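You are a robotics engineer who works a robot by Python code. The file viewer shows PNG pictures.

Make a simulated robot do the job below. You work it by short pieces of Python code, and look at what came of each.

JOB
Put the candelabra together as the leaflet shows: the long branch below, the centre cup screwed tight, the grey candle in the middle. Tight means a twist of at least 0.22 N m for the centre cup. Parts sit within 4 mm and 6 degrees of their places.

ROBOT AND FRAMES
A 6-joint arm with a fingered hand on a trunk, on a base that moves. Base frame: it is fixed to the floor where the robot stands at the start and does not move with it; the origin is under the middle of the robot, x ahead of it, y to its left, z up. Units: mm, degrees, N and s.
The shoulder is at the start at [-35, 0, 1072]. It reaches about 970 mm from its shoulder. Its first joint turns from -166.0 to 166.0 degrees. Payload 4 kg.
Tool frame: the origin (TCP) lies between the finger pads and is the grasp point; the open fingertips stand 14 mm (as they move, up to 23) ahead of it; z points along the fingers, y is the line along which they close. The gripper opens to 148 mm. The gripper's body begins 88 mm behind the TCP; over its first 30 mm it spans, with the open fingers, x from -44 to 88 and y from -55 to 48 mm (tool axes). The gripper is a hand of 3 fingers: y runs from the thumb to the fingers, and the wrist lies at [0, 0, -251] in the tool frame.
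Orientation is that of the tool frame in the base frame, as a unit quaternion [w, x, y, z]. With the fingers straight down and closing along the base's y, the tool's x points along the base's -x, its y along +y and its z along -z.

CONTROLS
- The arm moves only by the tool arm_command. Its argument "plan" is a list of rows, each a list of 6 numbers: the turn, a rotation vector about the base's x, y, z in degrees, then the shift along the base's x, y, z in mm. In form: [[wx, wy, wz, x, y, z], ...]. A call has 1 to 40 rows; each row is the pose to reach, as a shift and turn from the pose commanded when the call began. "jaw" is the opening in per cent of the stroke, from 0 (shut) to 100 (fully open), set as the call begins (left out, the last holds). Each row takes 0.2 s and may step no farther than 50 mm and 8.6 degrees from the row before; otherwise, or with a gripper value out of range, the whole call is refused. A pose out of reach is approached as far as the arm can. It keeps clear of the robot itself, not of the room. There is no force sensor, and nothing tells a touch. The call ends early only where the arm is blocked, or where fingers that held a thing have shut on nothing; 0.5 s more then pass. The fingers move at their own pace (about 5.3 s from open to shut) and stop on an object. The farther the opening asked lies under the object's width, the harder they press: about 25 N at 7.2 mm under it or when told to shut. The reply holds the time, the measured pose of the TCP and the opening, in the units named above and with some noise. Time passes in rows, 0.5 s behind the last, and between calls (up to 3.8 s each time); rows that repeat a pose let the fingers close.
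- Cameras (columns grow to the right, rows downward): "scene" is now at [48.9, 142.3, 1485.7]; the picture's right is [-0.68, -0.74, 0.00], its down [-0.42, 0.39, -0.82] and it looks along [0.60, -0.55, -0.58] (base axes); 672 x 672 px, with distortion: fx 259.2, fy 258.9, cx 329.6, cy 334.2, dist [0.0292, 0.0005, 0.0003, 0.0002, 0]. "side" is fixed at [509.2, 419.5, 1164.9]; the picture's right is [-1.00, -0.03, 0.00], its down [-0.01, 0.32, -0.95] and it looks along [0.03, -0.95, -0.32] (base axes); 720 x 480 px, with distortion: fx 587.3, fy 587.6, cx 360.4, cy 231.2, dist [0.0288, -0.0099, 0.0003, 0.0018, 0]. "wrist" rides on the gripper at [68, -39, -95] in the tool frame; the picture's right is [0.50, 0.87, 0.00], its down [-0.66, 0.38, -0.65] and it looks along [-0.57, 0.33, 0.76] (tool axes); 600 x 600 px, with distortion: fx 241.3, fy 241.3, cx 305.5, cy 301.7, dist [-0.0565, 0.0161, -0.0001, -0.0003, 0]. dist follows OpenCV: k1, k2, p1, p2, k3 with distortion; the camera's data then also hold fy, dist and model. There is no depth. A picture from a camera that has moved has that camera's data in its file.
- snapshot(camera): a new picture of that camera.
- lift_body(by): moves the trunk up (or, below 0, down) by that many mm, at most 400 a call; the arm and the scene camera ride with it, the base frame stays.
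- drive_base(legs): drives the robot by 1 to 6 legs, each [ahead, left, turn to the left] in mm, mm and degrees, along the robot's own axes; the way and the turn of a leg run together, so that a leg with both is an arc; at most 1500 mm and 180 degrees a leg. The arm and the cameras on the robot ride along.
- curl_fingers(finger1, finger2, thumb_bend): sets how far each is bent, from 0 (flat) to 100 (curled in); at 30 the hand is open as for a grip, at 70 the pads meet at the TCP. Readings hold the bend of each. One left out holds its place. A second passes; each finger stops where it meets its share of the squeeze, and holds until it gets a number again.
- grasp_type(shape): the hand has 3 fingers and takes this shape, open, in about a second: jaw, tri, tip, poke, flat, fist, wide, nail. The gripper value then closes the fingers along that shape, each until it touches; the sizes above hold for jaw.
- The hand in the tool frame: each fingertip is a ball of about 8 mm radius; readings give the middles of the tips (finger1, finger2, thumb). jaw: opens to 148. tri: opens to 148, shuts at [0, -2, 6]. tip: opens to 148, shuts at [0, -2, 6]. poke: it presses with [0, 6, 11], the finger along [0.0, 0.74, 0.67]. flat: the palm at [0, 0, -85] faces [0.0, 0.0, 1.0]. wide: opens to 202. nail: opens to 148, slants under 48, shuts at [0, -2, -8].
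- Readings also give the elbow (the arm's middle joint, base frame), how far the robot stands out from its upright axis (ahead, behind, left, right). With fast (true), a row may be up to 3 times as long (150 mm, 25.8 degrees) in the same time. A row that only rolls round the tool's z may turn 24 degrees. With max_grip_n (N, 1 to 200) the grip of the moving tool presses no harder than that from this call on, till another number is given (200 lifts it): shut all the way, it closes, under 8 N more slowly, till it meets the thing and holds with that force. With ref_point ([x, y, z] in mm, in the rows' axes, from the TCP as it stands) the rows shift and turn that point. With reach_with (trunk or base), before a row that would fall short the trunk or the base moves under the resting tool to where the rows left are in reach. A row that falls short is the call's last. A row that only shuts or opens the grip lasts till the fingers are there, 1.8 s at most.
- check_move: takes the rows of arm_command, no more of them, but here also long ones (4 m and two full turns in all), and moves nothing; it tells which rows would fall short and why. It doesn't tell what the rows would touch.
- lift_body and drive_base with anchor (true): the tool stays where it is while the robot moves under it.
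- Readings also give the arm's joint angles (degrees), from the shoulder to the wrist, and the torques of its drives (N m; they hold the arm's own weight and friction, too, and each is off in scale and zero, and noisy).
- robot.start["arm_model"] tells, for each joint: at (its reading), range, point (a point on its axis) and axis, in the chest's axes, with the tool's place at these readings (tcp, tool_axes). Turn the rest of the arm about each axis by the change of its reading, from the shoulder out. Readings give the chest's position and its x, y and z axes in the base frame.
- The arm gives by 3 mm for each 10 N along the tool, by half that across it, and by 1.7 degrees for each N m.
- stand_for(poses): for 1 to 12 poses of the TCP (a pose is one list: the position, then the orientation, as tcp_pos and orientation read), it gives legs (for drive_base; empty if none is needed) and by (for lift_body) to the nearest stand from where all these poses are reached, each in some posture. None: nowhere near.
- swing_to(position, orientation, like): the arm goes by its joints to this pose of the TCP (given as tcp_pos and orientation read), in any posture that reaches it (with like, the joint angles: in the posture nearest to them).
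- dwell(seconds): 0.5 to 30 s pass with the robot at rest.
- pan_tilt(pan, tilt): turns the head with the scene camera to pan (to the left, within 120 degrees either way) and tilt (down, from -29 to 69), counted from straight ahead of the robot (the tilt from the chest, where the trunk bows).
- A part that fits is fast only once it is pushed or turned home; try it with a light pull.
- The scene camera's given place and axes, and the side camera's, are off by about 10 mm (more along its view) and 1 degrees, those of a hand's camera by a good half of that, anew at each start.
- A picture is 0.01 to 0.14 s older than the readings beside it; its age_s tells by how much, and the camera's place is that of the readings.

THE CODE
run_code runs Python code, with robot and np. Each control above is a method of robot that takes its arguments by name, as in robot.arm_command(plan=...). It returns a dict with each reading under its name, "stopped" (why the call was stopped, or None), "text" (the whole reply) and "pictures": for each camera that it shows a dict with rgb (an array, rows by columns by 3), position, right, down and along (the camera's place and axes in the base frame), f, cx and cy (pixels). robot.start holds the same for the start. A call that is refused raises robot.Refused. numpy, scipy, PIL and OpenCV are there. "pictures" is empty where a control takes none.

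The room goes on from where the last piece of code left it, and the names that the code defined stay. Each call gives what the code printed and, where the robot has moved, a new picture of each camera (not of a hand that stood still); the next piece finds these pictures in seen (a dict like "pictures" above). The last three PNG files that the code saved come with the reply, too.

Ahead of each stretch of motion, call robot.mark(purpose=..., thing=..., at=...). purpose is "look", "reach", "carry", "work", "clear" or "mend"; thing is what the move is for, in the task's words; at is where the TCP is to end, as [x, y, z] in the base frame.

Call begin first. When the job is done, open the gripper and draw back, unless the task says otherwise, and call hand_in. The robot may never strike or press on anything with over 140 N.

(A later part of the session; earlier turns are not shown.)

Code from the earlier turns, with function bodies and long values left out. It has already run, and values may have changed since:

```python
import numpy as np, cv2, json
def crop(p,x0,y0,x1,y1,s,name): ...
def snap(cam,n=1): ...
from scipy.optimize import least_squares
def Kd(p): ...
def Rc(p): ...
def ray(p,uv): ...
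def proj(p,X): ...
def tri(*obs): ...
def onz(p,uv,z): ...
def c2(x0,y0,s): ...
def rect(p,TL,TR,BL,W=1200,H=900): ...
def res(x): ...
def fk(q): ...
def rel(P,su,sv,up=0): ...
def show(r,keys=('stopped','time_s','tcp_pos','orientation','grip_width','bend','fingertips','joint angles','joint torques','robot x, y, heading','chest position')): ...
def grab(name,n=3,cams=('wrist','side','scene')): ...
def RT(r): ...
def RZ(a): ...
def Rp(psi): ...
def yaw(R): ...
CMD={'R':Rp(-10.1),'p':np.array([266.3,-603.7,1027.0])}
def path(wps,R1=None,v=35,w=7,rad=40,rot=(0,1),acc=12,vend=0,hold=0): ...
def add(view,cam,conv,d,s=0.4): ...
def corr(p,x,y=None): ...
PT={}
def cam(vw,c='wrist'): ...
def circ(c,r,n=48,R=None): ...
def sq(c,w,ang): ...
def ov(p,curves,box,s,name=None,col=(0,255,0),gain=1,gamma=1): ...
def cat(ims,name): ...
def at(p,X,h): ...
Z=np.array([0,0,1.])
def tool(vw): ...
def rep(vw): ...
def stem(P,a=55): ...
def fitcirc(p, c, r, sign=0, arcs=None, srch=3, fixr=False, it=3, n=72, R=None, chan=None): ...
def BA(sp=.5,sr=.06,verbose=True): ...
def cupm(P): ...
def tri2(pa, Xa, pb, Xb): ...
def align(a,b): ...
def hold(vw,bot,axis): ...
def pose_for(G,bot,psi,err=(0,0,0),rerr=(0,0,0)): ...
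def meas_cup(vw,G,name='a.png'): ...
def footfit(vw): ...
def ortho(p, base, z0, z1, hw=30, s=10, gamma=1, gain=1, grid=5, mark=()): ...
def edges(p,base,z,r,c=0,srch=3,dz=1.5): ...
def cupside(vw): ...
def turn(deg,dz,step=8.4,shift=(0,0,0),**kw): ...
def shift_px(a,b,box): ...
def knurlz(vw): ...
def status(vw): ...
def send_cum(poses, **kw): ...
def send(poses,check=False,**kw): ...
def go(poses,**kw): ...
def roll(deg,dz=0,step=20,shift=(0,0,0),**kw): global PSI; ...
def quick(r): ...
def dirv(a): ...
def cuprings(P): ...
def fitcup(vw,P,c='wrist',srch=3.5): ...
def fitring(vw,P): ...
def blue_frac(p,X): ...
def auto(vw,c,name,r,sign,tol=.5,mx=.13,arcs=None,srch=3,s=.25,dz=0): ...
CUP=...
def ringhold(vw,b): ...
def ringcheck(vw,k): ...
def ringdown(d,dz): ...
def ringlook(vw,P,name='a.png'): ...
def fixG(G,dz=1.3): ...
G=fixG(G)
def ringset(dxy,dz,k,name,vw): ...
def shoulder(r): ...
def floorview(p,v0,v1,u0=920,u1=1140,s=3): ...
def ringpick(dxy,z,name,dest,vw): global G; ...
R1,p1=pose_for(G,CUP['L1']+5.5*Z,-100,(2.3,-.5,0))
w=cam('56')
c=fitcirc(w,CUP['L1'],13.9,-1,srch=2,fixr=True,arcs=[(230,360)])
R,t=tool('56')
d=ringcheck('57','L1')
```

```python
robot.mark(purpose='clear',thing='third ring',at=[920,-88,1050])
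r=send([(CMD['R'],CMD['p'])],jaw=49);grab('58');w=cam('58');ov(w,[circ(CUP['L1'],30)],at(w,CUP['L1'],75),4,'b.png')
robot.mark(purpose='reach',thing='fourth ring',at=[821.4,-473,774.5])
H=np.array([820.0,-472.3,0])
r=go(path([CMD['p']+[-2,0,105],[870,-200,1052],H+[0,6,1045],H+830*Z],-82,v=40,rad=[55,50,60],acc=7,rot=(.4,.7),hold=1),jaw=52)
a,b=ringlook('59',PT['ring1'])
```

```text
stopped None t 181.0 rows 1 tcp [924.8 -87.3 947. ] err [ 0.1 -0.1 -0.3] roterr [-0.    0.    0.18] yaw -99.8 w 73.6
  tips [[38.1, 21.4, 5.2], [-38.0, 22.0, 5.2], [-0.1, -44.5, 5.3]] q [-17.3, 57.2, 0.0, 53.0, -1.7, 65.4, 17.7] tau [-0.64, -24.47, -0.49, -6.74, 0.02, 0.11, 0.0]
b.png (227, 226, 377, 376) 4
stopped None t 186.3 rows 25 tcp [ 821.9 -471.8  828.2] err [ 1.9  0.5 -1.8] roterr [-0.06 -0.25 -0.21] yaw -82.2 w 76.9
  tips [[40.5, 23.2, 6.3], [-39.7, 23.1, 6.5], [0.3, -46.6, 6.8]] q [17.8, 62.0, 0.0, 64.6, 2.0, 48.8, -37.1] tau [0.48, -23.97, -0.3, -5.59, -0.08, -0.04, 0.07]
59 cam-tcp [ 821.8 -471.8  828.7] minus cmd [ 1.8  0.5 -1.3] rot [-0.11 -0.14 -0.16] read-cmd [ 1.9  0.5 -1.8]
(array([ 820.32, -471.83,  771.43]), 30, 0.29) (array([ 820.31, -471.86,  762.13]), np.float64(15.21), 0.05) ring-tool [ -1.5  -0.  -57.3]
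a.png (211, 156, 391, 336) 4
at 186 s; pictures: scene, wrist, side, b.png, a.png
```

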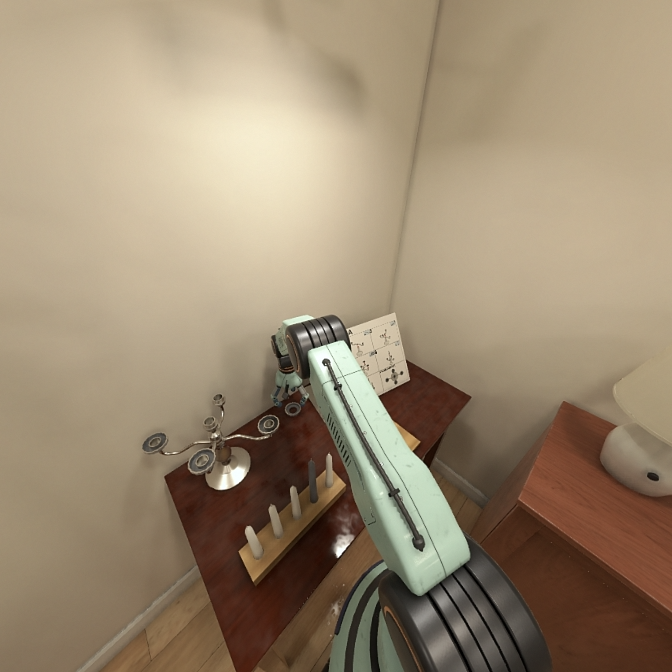

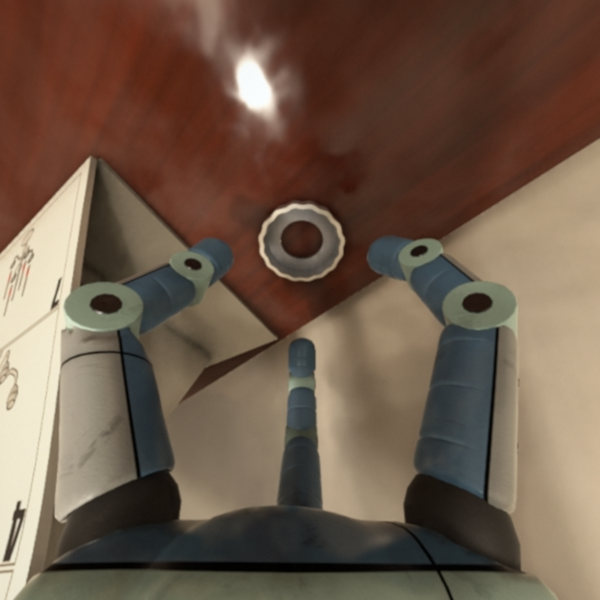

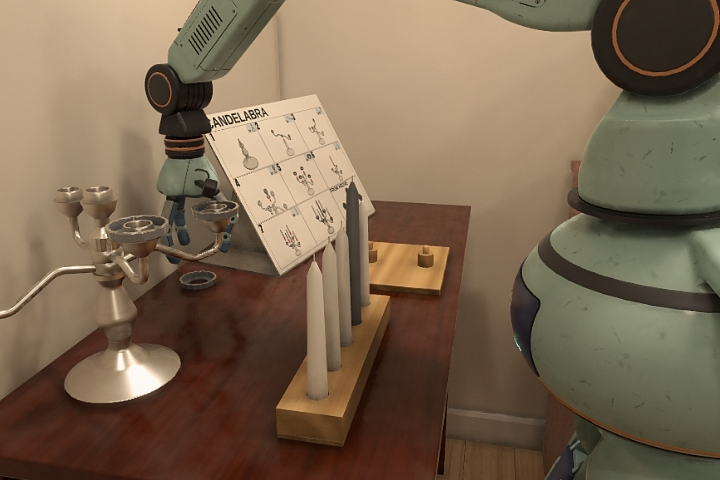

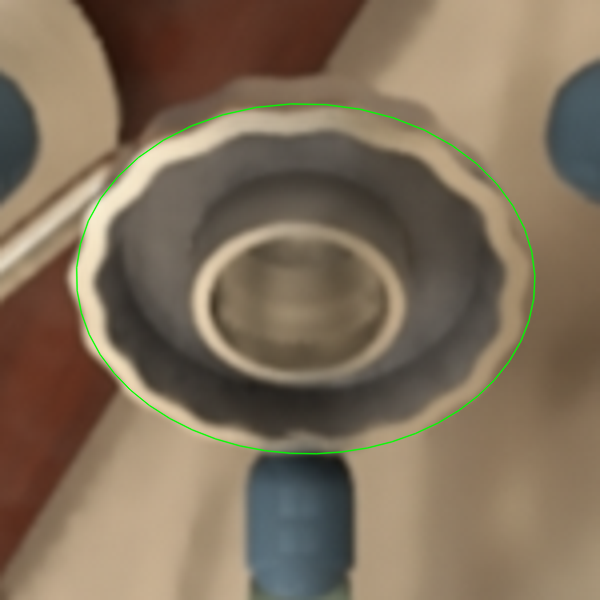

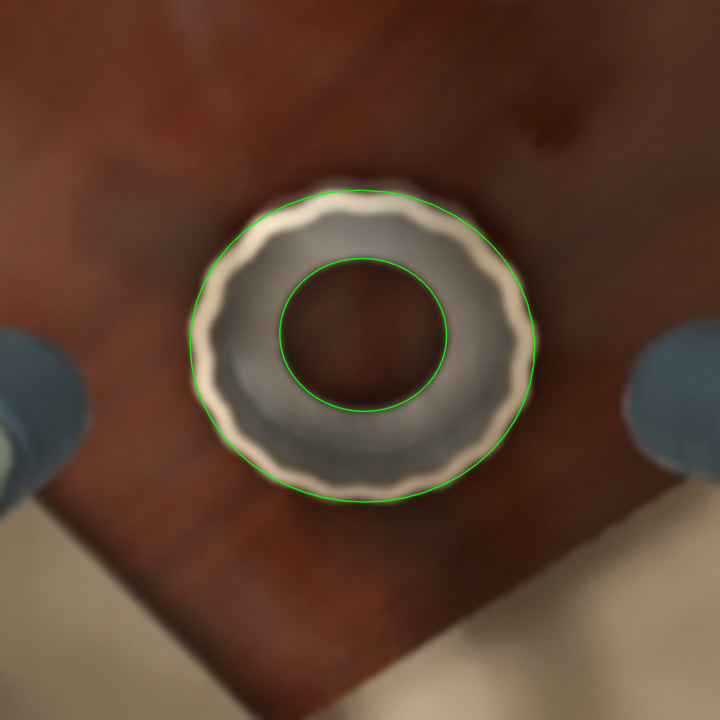

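```python
ringpick((-1.0,-0.3),775.2,'fourth ring','S2','60')
```

```text
stopped None t 188.1 rows 8 tcp [ 819.  -472.2  775.8] err [0.  0.4 0.6] roterr [ 0.01 -0.16 -0.21] yaw -82.2 w 76.9
  tips [[40.5, 23.2, 6.3], [-39.7, 23.1, 6.5], [0.3, -46.6, 6.8]] q [17.8, 67.9, 0.0, 62.0, 2.1, 45.5, -37.3] tau [0.87, -24.26, -0.49, -4.92, 0.05, -0.03, -0.02]
60a cam-tcp [ 821.3 -471.9  774.4] minus cmd [ 2.3  0.7 -0.8] rot [-0.07 -0.28 -0.07] read-cmd [0.  0.4 0.6]
stopped None t 190.2 rows 5 tcp [ 819.1 -472.6  774.4] err [ 0.1  0.  -0.6] roterr [ 0.01 -0.16 -0.21] yaw -82.2 w 52.5
  tips [[29.6, 17.3, 6.3], [-30.5, 17.8, 5.6], [0.0, -32.1, 6.0]] q [17.8, 67.9, 0.0, 62.0, 2.1, 45.4, -37.3] tau [0.69, -23.96, -0.2, -5.1, -0.07, 0.04, 0.05]
stopped None t 191.7 rows 6 tcp [ 819.1 -472.4  835.3] err [0.1 0.2 0.3] roterr [-0.06 -0.25 -0.21] yaw -82.2 w 52.5
  tips [[29.6, 17.3, 6.3], [-30.5, 17.8, 5.6], [0.0, -32.1, 6.0]] q [17.9, 61.0, 0.0, 65.7, 2.0, 48.7, -37.2] tau [0.54, -23.64, -0.5, -6.26, -0.03, 0.13, 0.01]
60 cam-tcp [ 820.5 -472.6  834. ] minus cmd [ 1.5  0.  -1. ] rot [-0.06 -0.28 -0.07] read-cmd [0.1 0.2 0.3]
[-0.6  1.8 33.9] (array([ 822.97, -473.89,  831.01]), 30, 0.3) (array([ 822.88, -474.06,  821.71]), np.float64(15.45), 0.09) [ 2.4 -1.3 -3. ]
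{'b': array([-0.83291538,  1.62455965, 13.51291308]), 'a': array([ 0.,  0., -1.])}
at 192 s; pictures: scene, wrist, side, a.png
```

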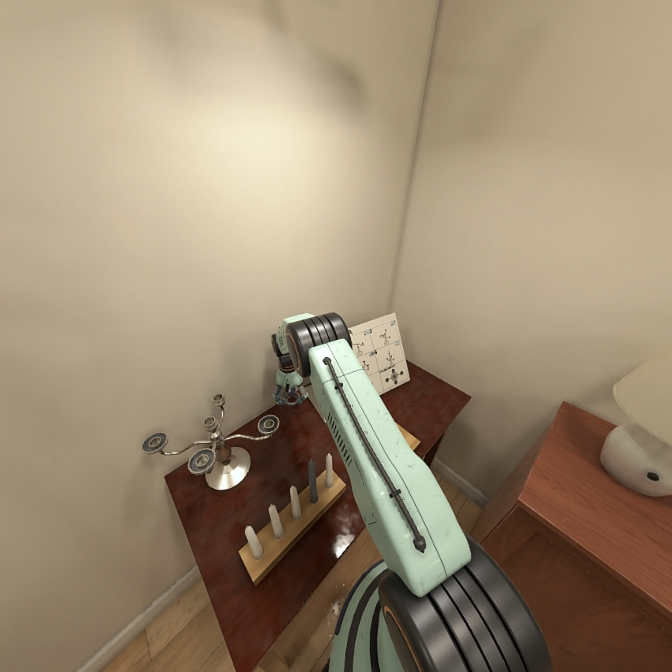

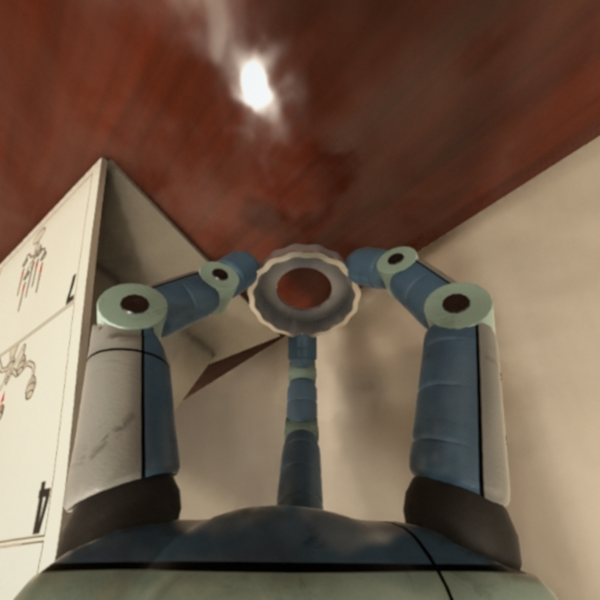

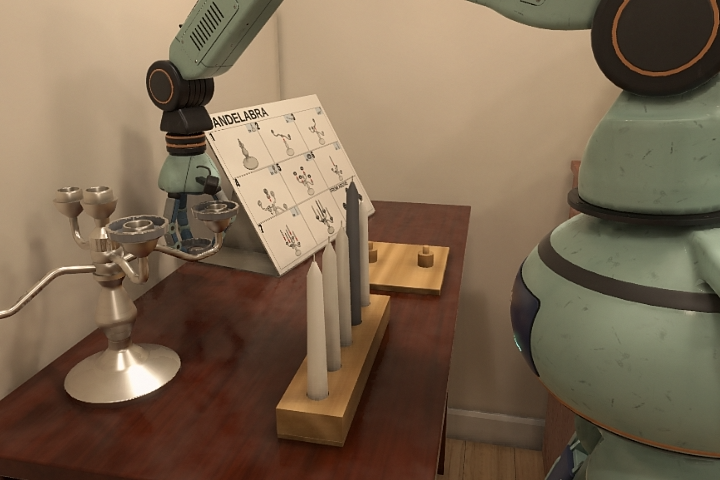

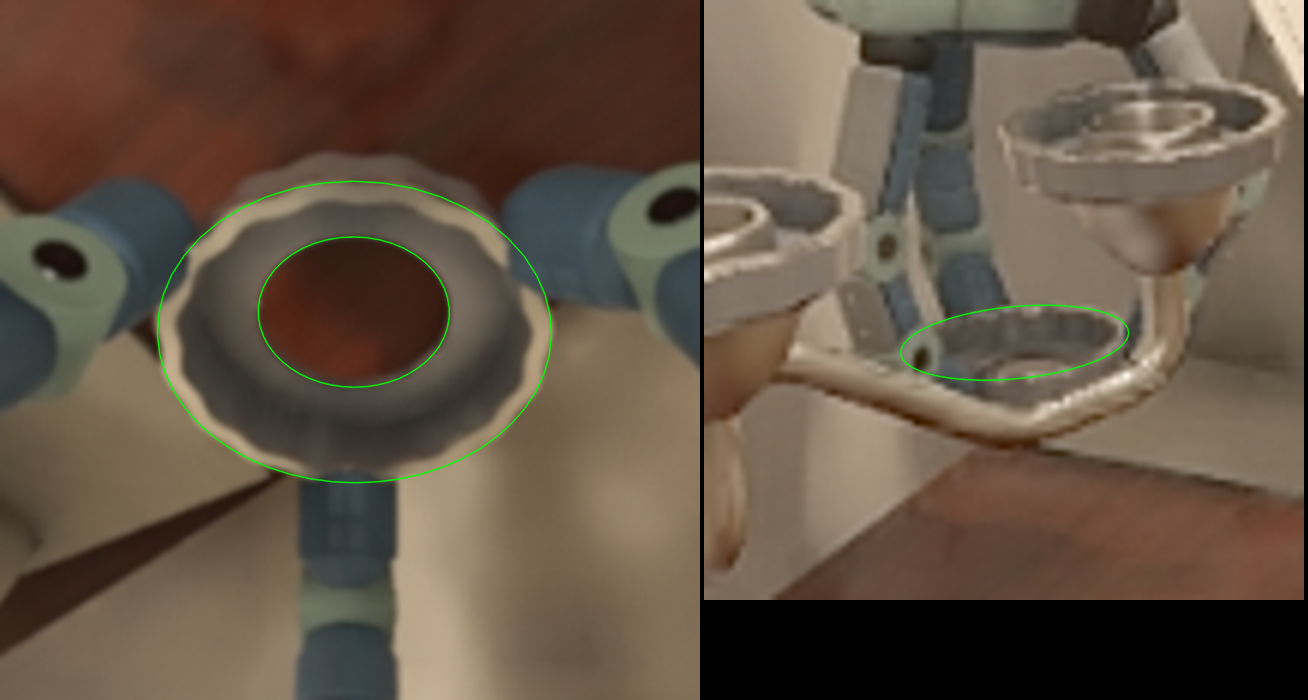

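```python
R1,p1=pose_for(G,CUP['S2']+5.5*Z,-100,(1.5,0.5,0))
r=go(path([[821,-460,1045],[p1[0]-10,p1[1]-10,1045],p1],R1,v=38,rad=[70,40],acc=8,rot=(.3,.65),hold=1))
v=grab('61');rep('61');d=ringcheck('61','S2')
w=cam('61');c=fitcirc(w,CUP['S2'],13.9,-1,srch=2,fixr=True,arcs=[(230,360)]);R,t=tool('61');print(c,c[0]-(t+R@G['b']))
```

```text
stopped None t 195.4 rows 18 tcp [ 894.7 -260.8  996.3] err [ 0.1  0.1 -0.5] roterr [-0.07  0.09 -0.14] yaw -100.1 w 52.6
  tips [[29.6, 17.3, 6.3], [-29.1, 18.1, 4.8], [0.0, -32.1, 6.0]] q [-2.1, 48.0, 0.0, 62.4, -0.3, 65.0, 2.2] tau [0.29, -23.77, -0.02, -6.94, 0.04, -0.06, -0.04]
61 cam-tcp [ 897.1 -260.7  996. ] minus cmd [ 2.4  0.2 -0.8] rot [-0.15  0.09  0.04] read-cmd [ 0.1  0.1 -0.5]
ring [ 898.5 -261.9  982.5] hole fit (array([ 898.76, -261.49,  985.04]), 15.4, 0.27) cup fit (array([ 897.63, -262.86,  977.8 ]), 11.8, 0.24) cup-ring [-1.13 -1.37 -7.24]
(array([ 897.32, -260.51,  977.8 ]), 13.9, 0.04) [-1.18546396  1.34054753 -4.73688297]
at 195 s; pictures: scene, wrist, side, a.png, b.png
```

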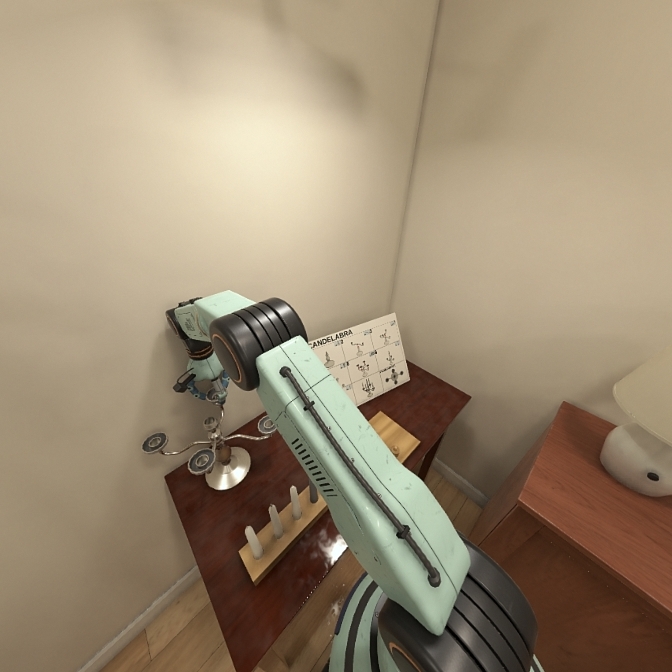

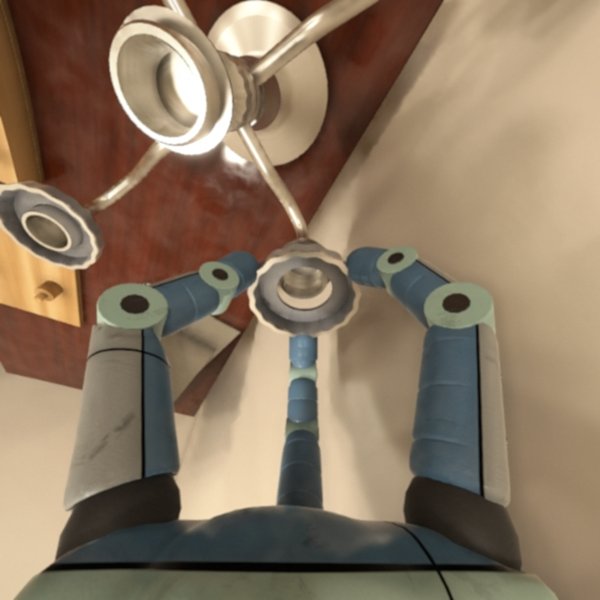

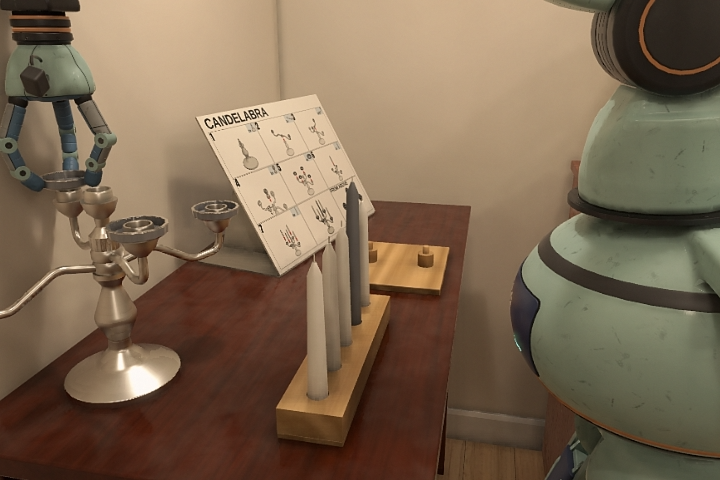

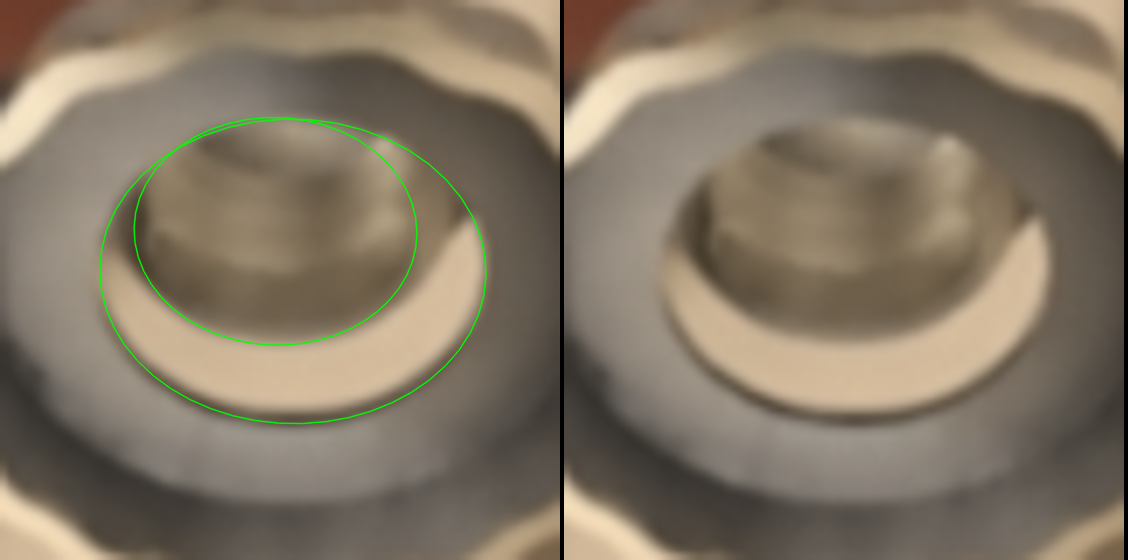

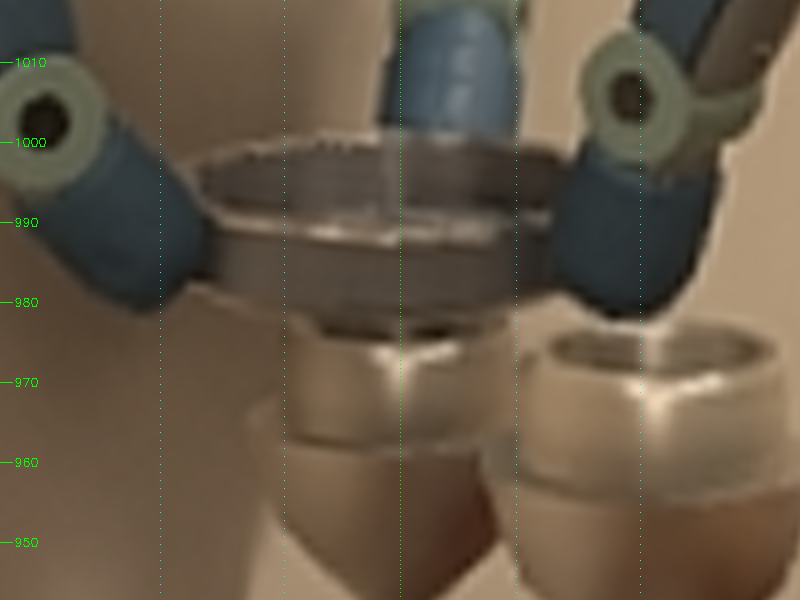

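```python
r=ringdown((-1.0,0.6),16.3);grab('62');rep('62');d=ringcheck('62','S2')
if np.abs(d[:2]).max()<2.2:
    robot.mark(purpose='clear',thing='fourth ring',at=[890,-261,1050])
    r=send([(CMD['R'],CMD['p'])],jaw=49);grab('63');w=cam('63');P=CUP['S2']
    cat([ov(w,[circ(P,30),circ(P,11.8)],at(w,P,75),4),ortho(cam('63','side'),P,P[2]-35,P[2]+40,45,8,mark=(14.5,30))],'a.png')
    print('C',fitcup('61',CUP['C']),fitcup('63',CUP['C']),'S2',fitcup('63',CUP['S2']))
s=cam('53','side')
cat([ortho(s,PT['c1 top'],750,1000,22,4.5,mark=(10,)),ortho(s,PT['grey top'],750,1000,22,4.5,mark=(10,))],'b.png')
for z in (800,820,850,880,900,915,925): print(z,edges(s,PT['c1 top'],z,10,0,2.5))
w=cam('61');P=fitcup('61',CUP['C'])[0]
cat([ov(w,[circ(P,11.8),circ(P-22*Z,10.8)],at(w,P-8*Z,75),4.5),ov(w,[],at(w,P-8*Z,75),4.5)],'c.png')
```

```text
stopped None t 197.1 rows 7 tcp [ 893.8 -262.1  981. ] err [ 0.2 -1.8  0.5] roterr [-0.    0.   -0.14] yaw -100.1 w 52.4
  tips [[29.6, 17.3, 6.3], [-30.0, 17.9, 5.5], [0.0, -32.1, 6.0]] q [-2.1, 48.6, 0.0, 63.9, -0.3, 62.8, 2.2] tau [0.01, -23.04, -0.3, -6.44, 0.04, -0.06, 0.02]
62 cam-tcp [ 894.3 -261.   981.5] minus cmd [ 0.6 -0.7  1. ] rot [-0.12  0.04 -0.09] read-cmd [ 0.2 -1.8  0.5]
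ring [ 895.7 -262.2  968. ] hole fit (array([ 895.98, -261.94,  970.52]), 15.4, 0.19) cup fit (array([ 896.96, -261.86,  977.8 ]), 11.8, 0.08) cup-ring [0.98 0.08 7.28]
stopped None t 198.1 rows 1 tcp [ 893.7 -262.1  981.1] err [ 0.1 -1.8  0.6] roterr [-0.    0.   -0.14] yaw -100.1 w 72.6
  tips [[38.5, 21.9, 6.3], [-39.1, 22.7, 6.0], [-1.0, -44.0, 6.1]] q [-2.1, 48.6, 0.0, 63.9, -0.3, 62.8, 2.2] tau [-0.03, -23.14, -0.03, -6.67, 0.03, 0.01, 0.0]
C (array([ 828.22, -195.4 ,  995.3 ]), np.float64(11.95), 0.03) (array([ 827.33, -195.74,  995.3 ]), np.float64(12.11), 0.03) S2 (array([ 897.05, -261.81,  977.8 ]), np.float64(11.97), 0.05)
800 (np.float64(-0.58), np.float64(11.02))
820 (np.float64(-0.5), np.float64(10.35))
850 (np.float64(-0.4), np.float64(9.75))
880 (np.float64(-0.23), np.float64(9.03))
900 (np.float64(-0.25), np.float64(8.45))
915 (np.float64(-0.35), np.float64(8.0))
925 (np.float64(-0.28), np.float64(7.78))
at 198 s; pictures: scene, wrist, side, a.png, b.png, c.png
```

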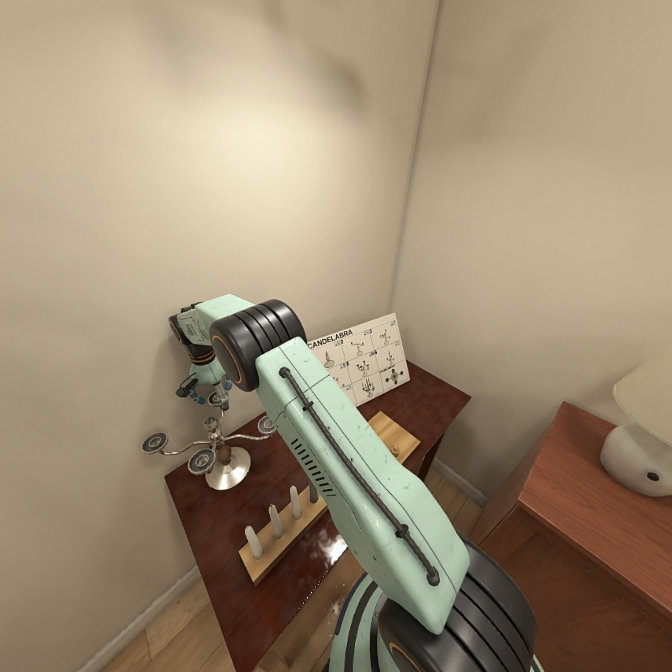

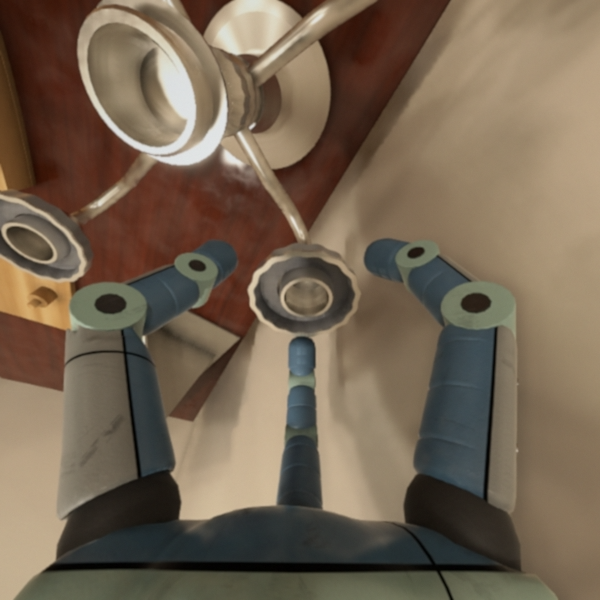

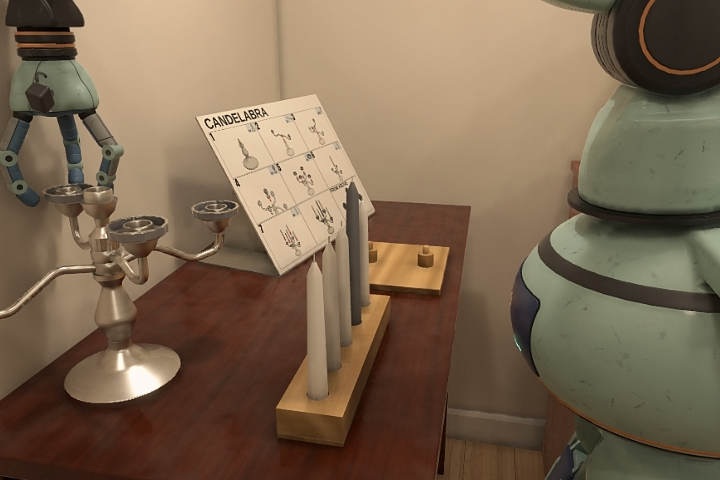

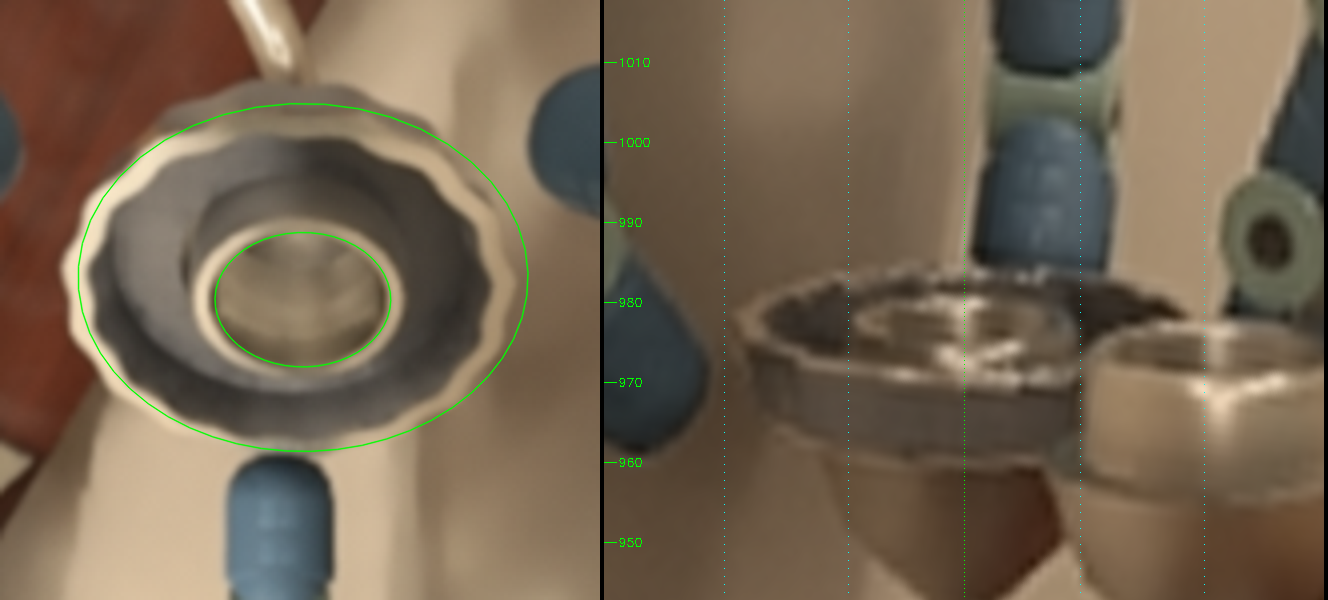

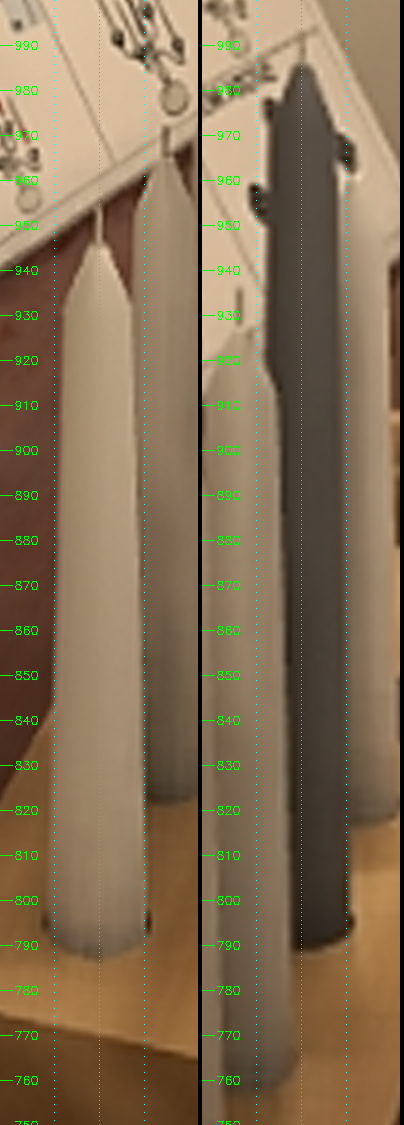

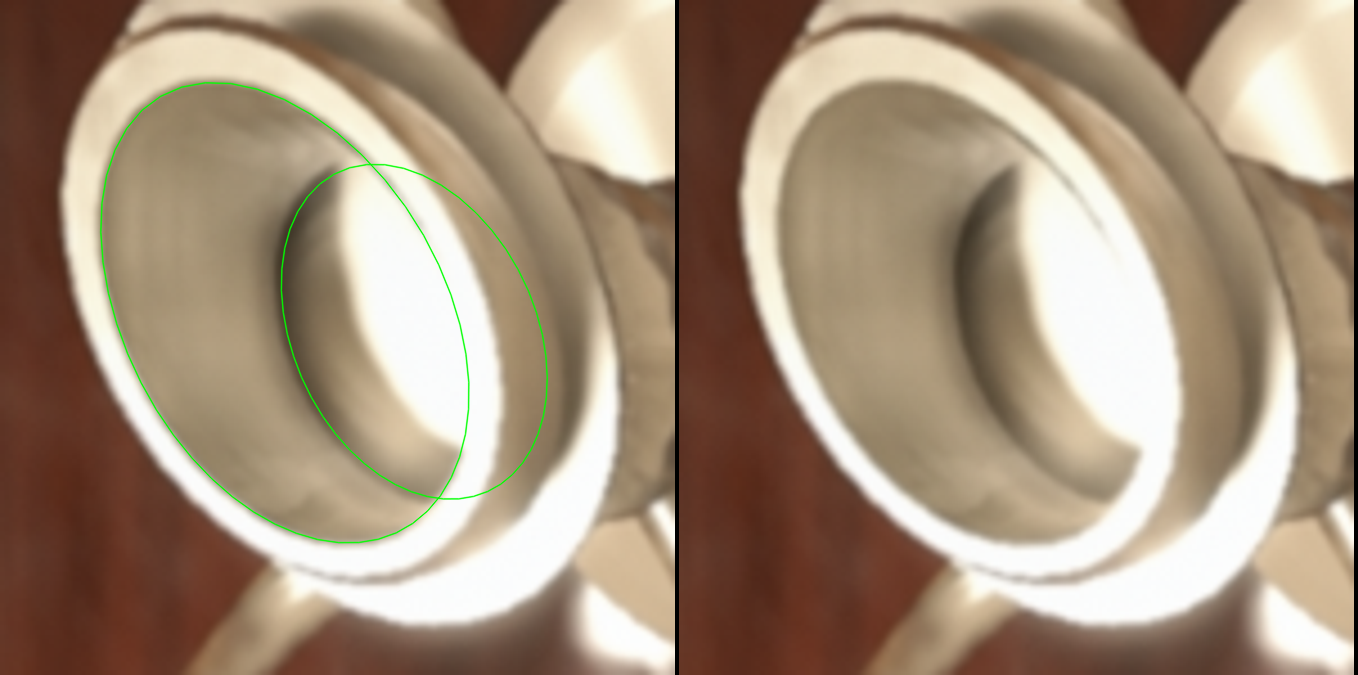

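```python
CUP['C']=np.array([828.6,-195.5,995.3]);CUP['S2']=np.array([897.3,-261.5,977.8]);CUP['L1']=np.array([926.4,-88.1,945.3]);CUP['L2']=np.array([730.6,-302.9,945.3]);CUP['S1']=np.array([759.8,-129.2,977.8])
H=np.array([551.3,-278.2,0])
robot.mark(purpose='reach',thing='grey candle',at=[552.5,-278.7,926])
r=go(path([CMD['p']+[-2,0,75],H+[15,0,1056],H+1008*Z],20,v=38,w=8.3,rad=[40,35],acc=8,rot=(.25,.93),hold=1),jaw=49)
v=grab('64');rep('64');w=cam('64');s=cam('64','side')
def candle_r(h,L): return np.interp(h,[0,20,30,L-16],[10.8,11.1,11.05,7.65])
def candle_curves(p,b,ax,L):
    hs=np.linspace(0,L-16,12);C=b+hs[:,None]*ax;n=np.cross(ax,p['position']-b);n/=np.linalg.norm(n);rr=candle_r(hs,L)[:,None]
    return [C+n*rr,C-n*rr,[b+ax*L],circ(b,10.8)]
gb=np.array([552.5,-278.7,766.])
cat([ov(w,candle_curves(w,gb,Z,220),(250,170,360,310),6),ov(s,candle_curves(s,gb,Z,220),(300,120,410,330),4)],'a.png')
```

```text
stopped None t 203.8 rows 28 tcp [ 550.4 -280.  1009.2] err [-0.9 -1.8  1.2] roterr [-0.23 -0.04  0.28] yaw 20.3 w 72.5
  tips [[37.0, 22.0, 5.6], [-39.1, 22.7, 6.0], [-1.0, -44.0, 6.1]] q [10.2, 4.4, 0.0, 137.6, 1.1, 33.4, -131.4] tau [0.37, -9.58, -0.44, -5.03, -0.03, -0.04, 0.06]
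64 cam-tcp [ 550.8 -279.9 1009.1] minus cmd [-0.5 -1.7  1.1] rot [-0.16  0.05  0.17] read-cmd [-0.9 -1.8  1.2]
at 204 s; pictures: scene, wrist, side, a.png
```

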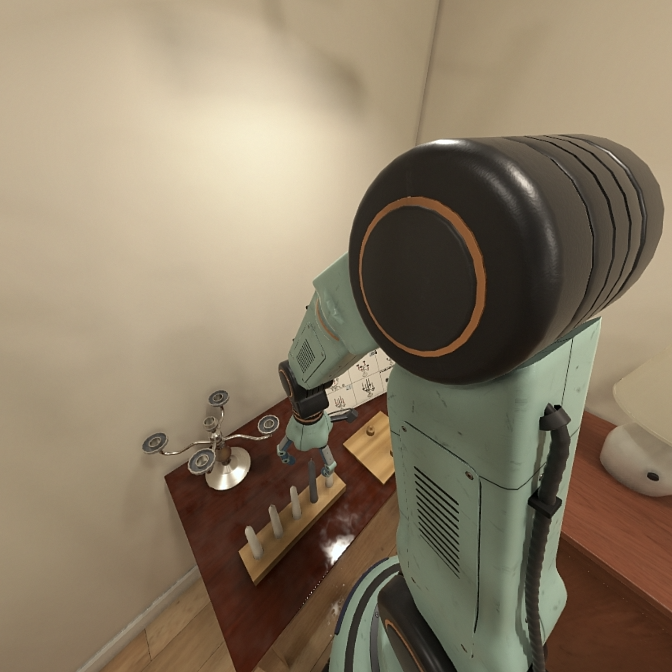

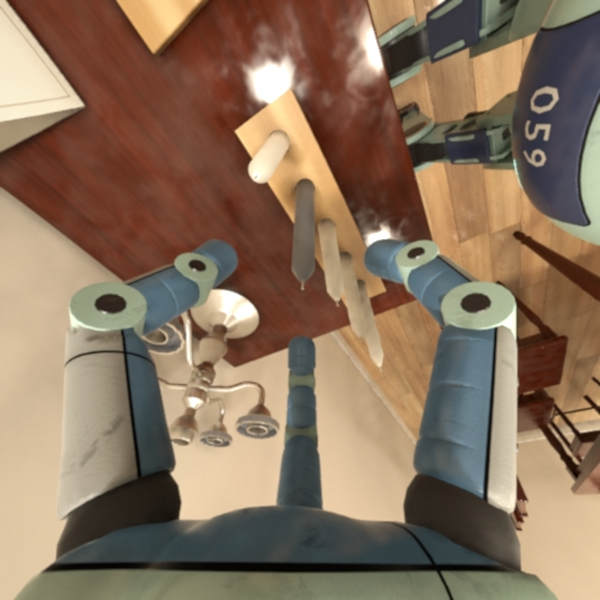

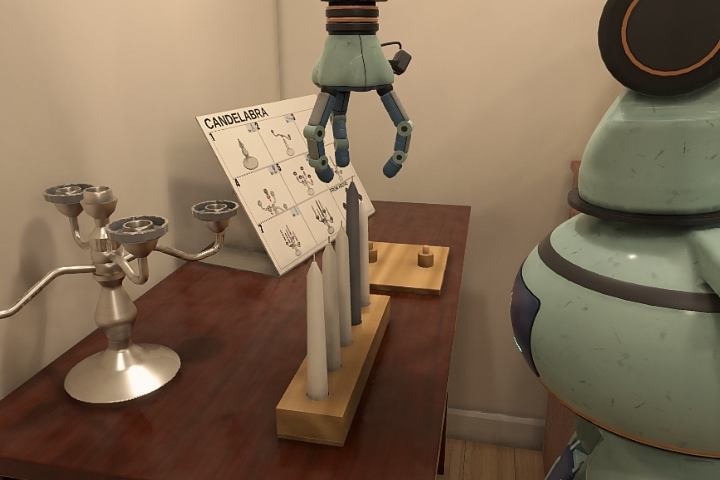

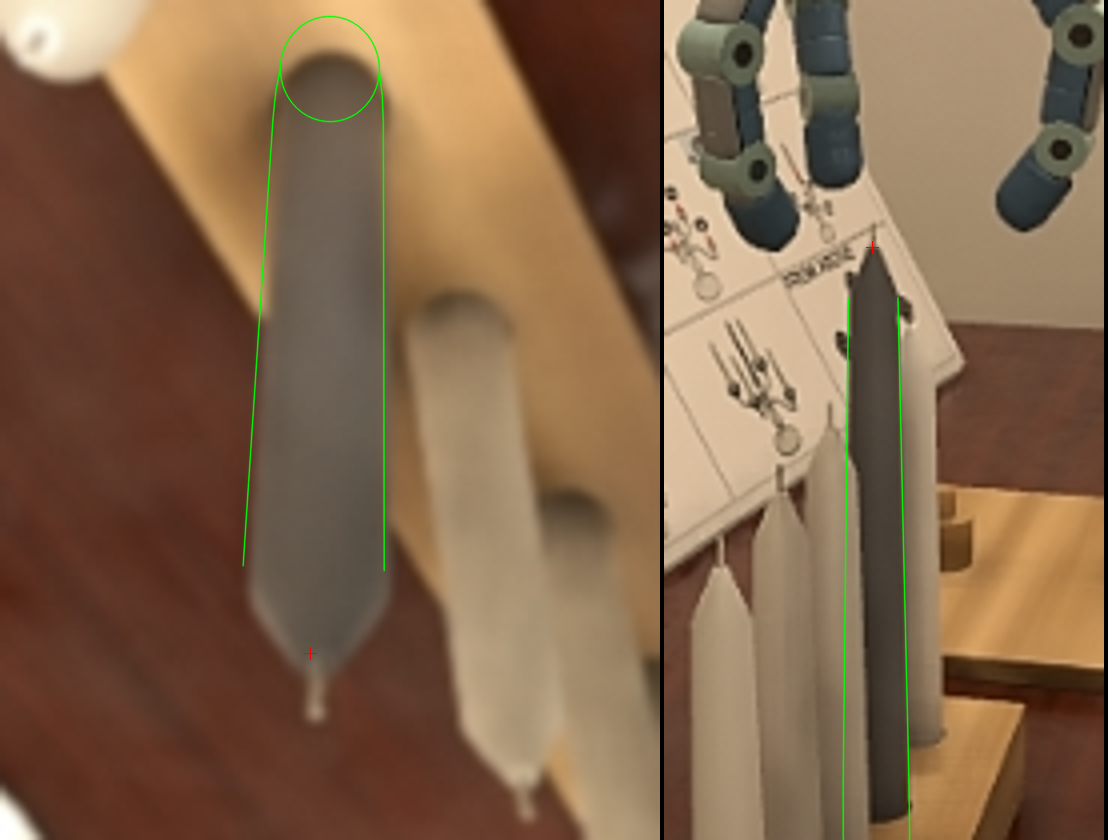

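```python
p=CMD['p']+[1.4,1.7,0]
r=go(path([[p[0],p[1],985],[p[0],p[1],926]],19.8,v=18,acc=5),jaw=26)
v=grab('65');rep('65');w=cam('65');s=cam('65','side')
gb=np.array([552.5,-277.8,766.])
cat([ov(w,candle_curves(w,gb,Z,220),(210,170,400,470),3),ov(s,candle_curves(s,gb,Z,220),(300,120,410,330),4)],'a.png')
print([edges(w,tool('65')[1],z,candle_r(z-766,220),0,2.5) for z in (900,920,940,960)])
```

```text
stopped None t 206.0 rows 9 tcp [ 552.5 -276.   926.7] err [-0.2  0.5  0.7] roterr [ 0.02 -0.11  0.12] yaw 19.9 w 37.9
  tips [[23.8, 13.9, 6.0], [-24.1, 12.8, 5.7], [-0.4, -27.5, 6.2]] q [9.7, 17.6, 0.0, 140.1, 2.7, 17.7, -132.2] tau [-0.22, -11.27, -0.41, -2.44, -0.1, -0.09, 0.01]
65 cam-tcp [ 552.3 -277.8  926.2] minus cmd [-0.4 -1.3  0.2] rot [ 0.05 -0.03  0.06] read-cmd [-0.2  0.5  0.7]
[(np.float64(1.0), np.float64(8.97)), (np.float64(-0.13), np.float64(9.35)), (np.float64(0.9), np.float64(8.39)), (np.float64(1.05), np.float64(7.7))]
at 206 s; pictures: scene, wrist, side, a.png
```

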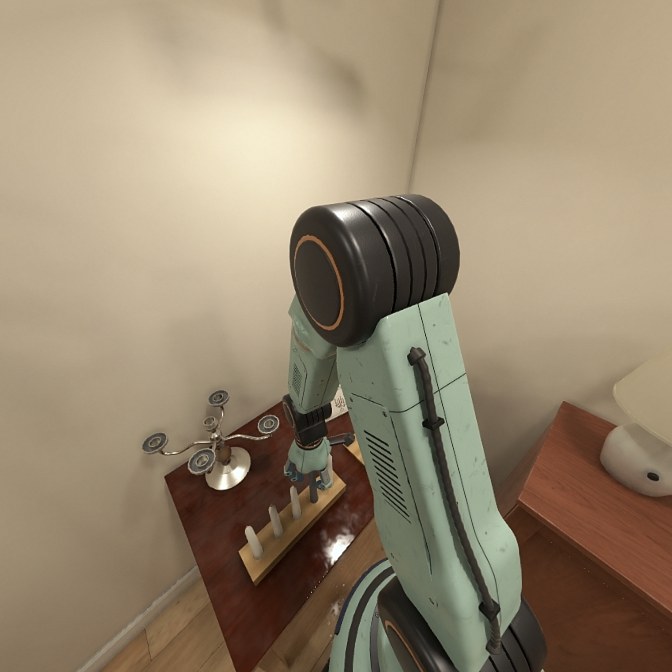

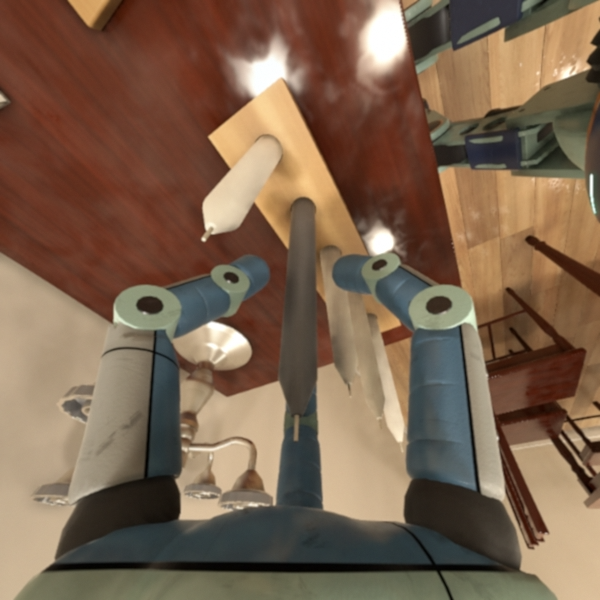

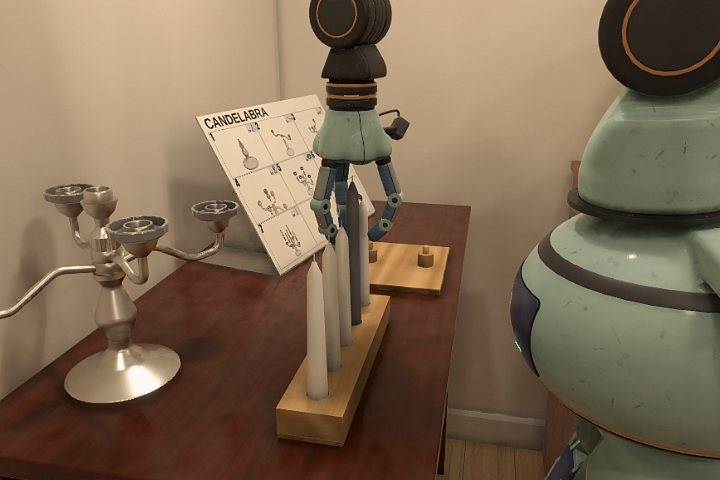

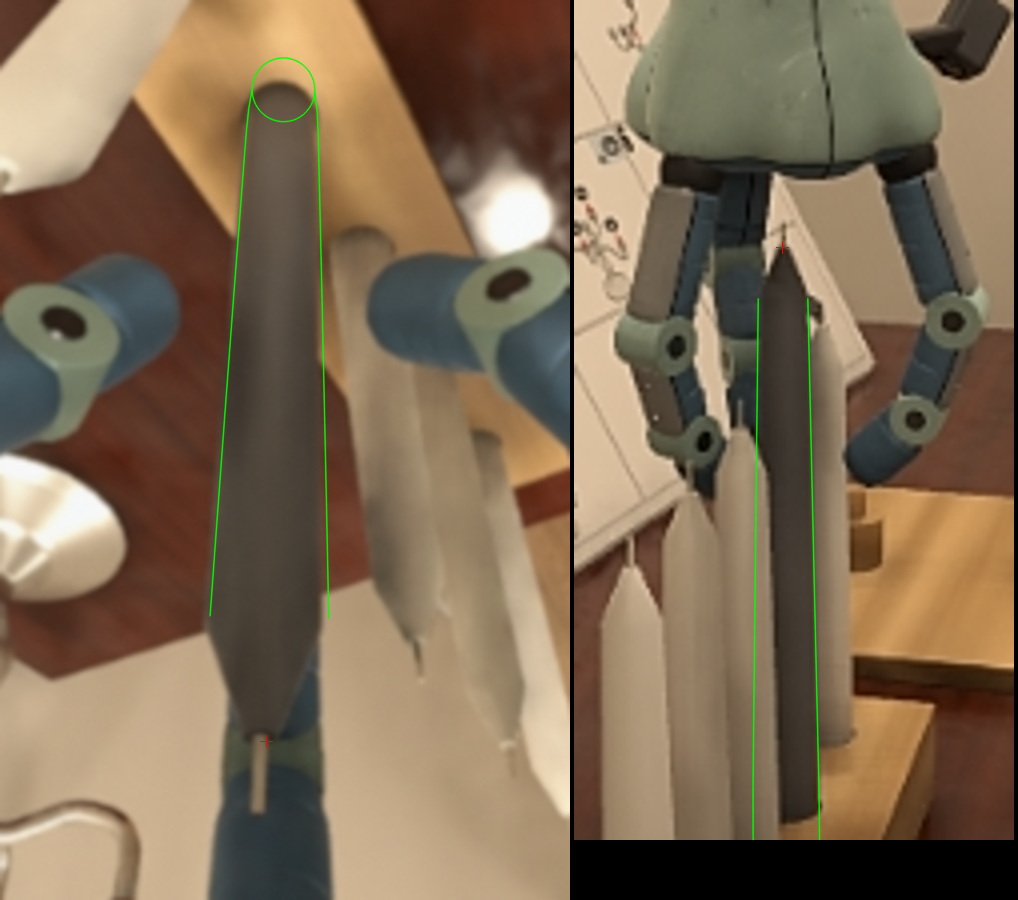

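```python
r=send([(CMD['R'],CMD['p']+[0.9,-1.2,0])]*5,jaw=0,max_grip_n=18)
v=grab('66');rep('66')
if 10<r['grip_width']<22:
    robot.mark(purpose='carry',thing='grey candle',at=[828.6,-195.5,1133])
    r=go(path([CMD['p']+[0,0,75]],v=16,acc=4))
v=grab('67');rep('67');w=cam('67');s=cam('67','side')
R,t=tool('67');gb=t-160*Z
cat([ov(w,candle_curves(w,gb,Z,220),(240,170,370,470),3.5),ov(s,candle_curves(s,gb,Z,220),(300,70,410,330),4)],'a.png')
```

```text
stopped None t 207.4 rows 5 tcp [ 553.  -278.6  925.1] err [-0.6 -0.9 -0.9] roterr [-0.   -0.    0.12] yaw 19.9 w 11.9
  tips [[13.6, 8.3, 6.1], [-11.9, 6.7, 4.3], [0.2, -12.2, 6.2]] q [9.9, 17.9, 0.0, 139.8, 2.7, 17.7, -132.4] tau [0.24, -12.07, -0.01, -2.82, -0.02, -0.13, 0.02]
66 cam-tcp [ 554.  -278.1  925. ] minus cmd [ 0.4 -0.4 -1. ] rot [ 0.1  -0.04  0.  ] read-cmd [-0.6 -0.9 -0.9]
stopped None t 209.6 rows 9 tcp [ 553.7 -277.9 1002. ] err [ 0.1 -0.2  1. ] roterr [ 0.02 -0.11  0.12] yaw 19.9 w 11.5
  tips [[13.2, 8.1, 5.9], [-11.9, 6.7, 4.3], [0.7, -11.6, 5.3]] q [10.0, 5.6, 0.0, 137.7, 1.6, 32.0, -131.3] tau [0.5, -10.24, -0.58, -4.03, -0.04, 0.05, 0.0]
67 cam-tcp [ 553.2 -279.3 1000.2] minus cmd [-0.4 -1.6 -0.8] rot [ 0.04 -0.05  0.07] read-cmd [ 0.1 -0.2  1. ]
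at 210 s; pictures: scene, wrist, side, a.png
```

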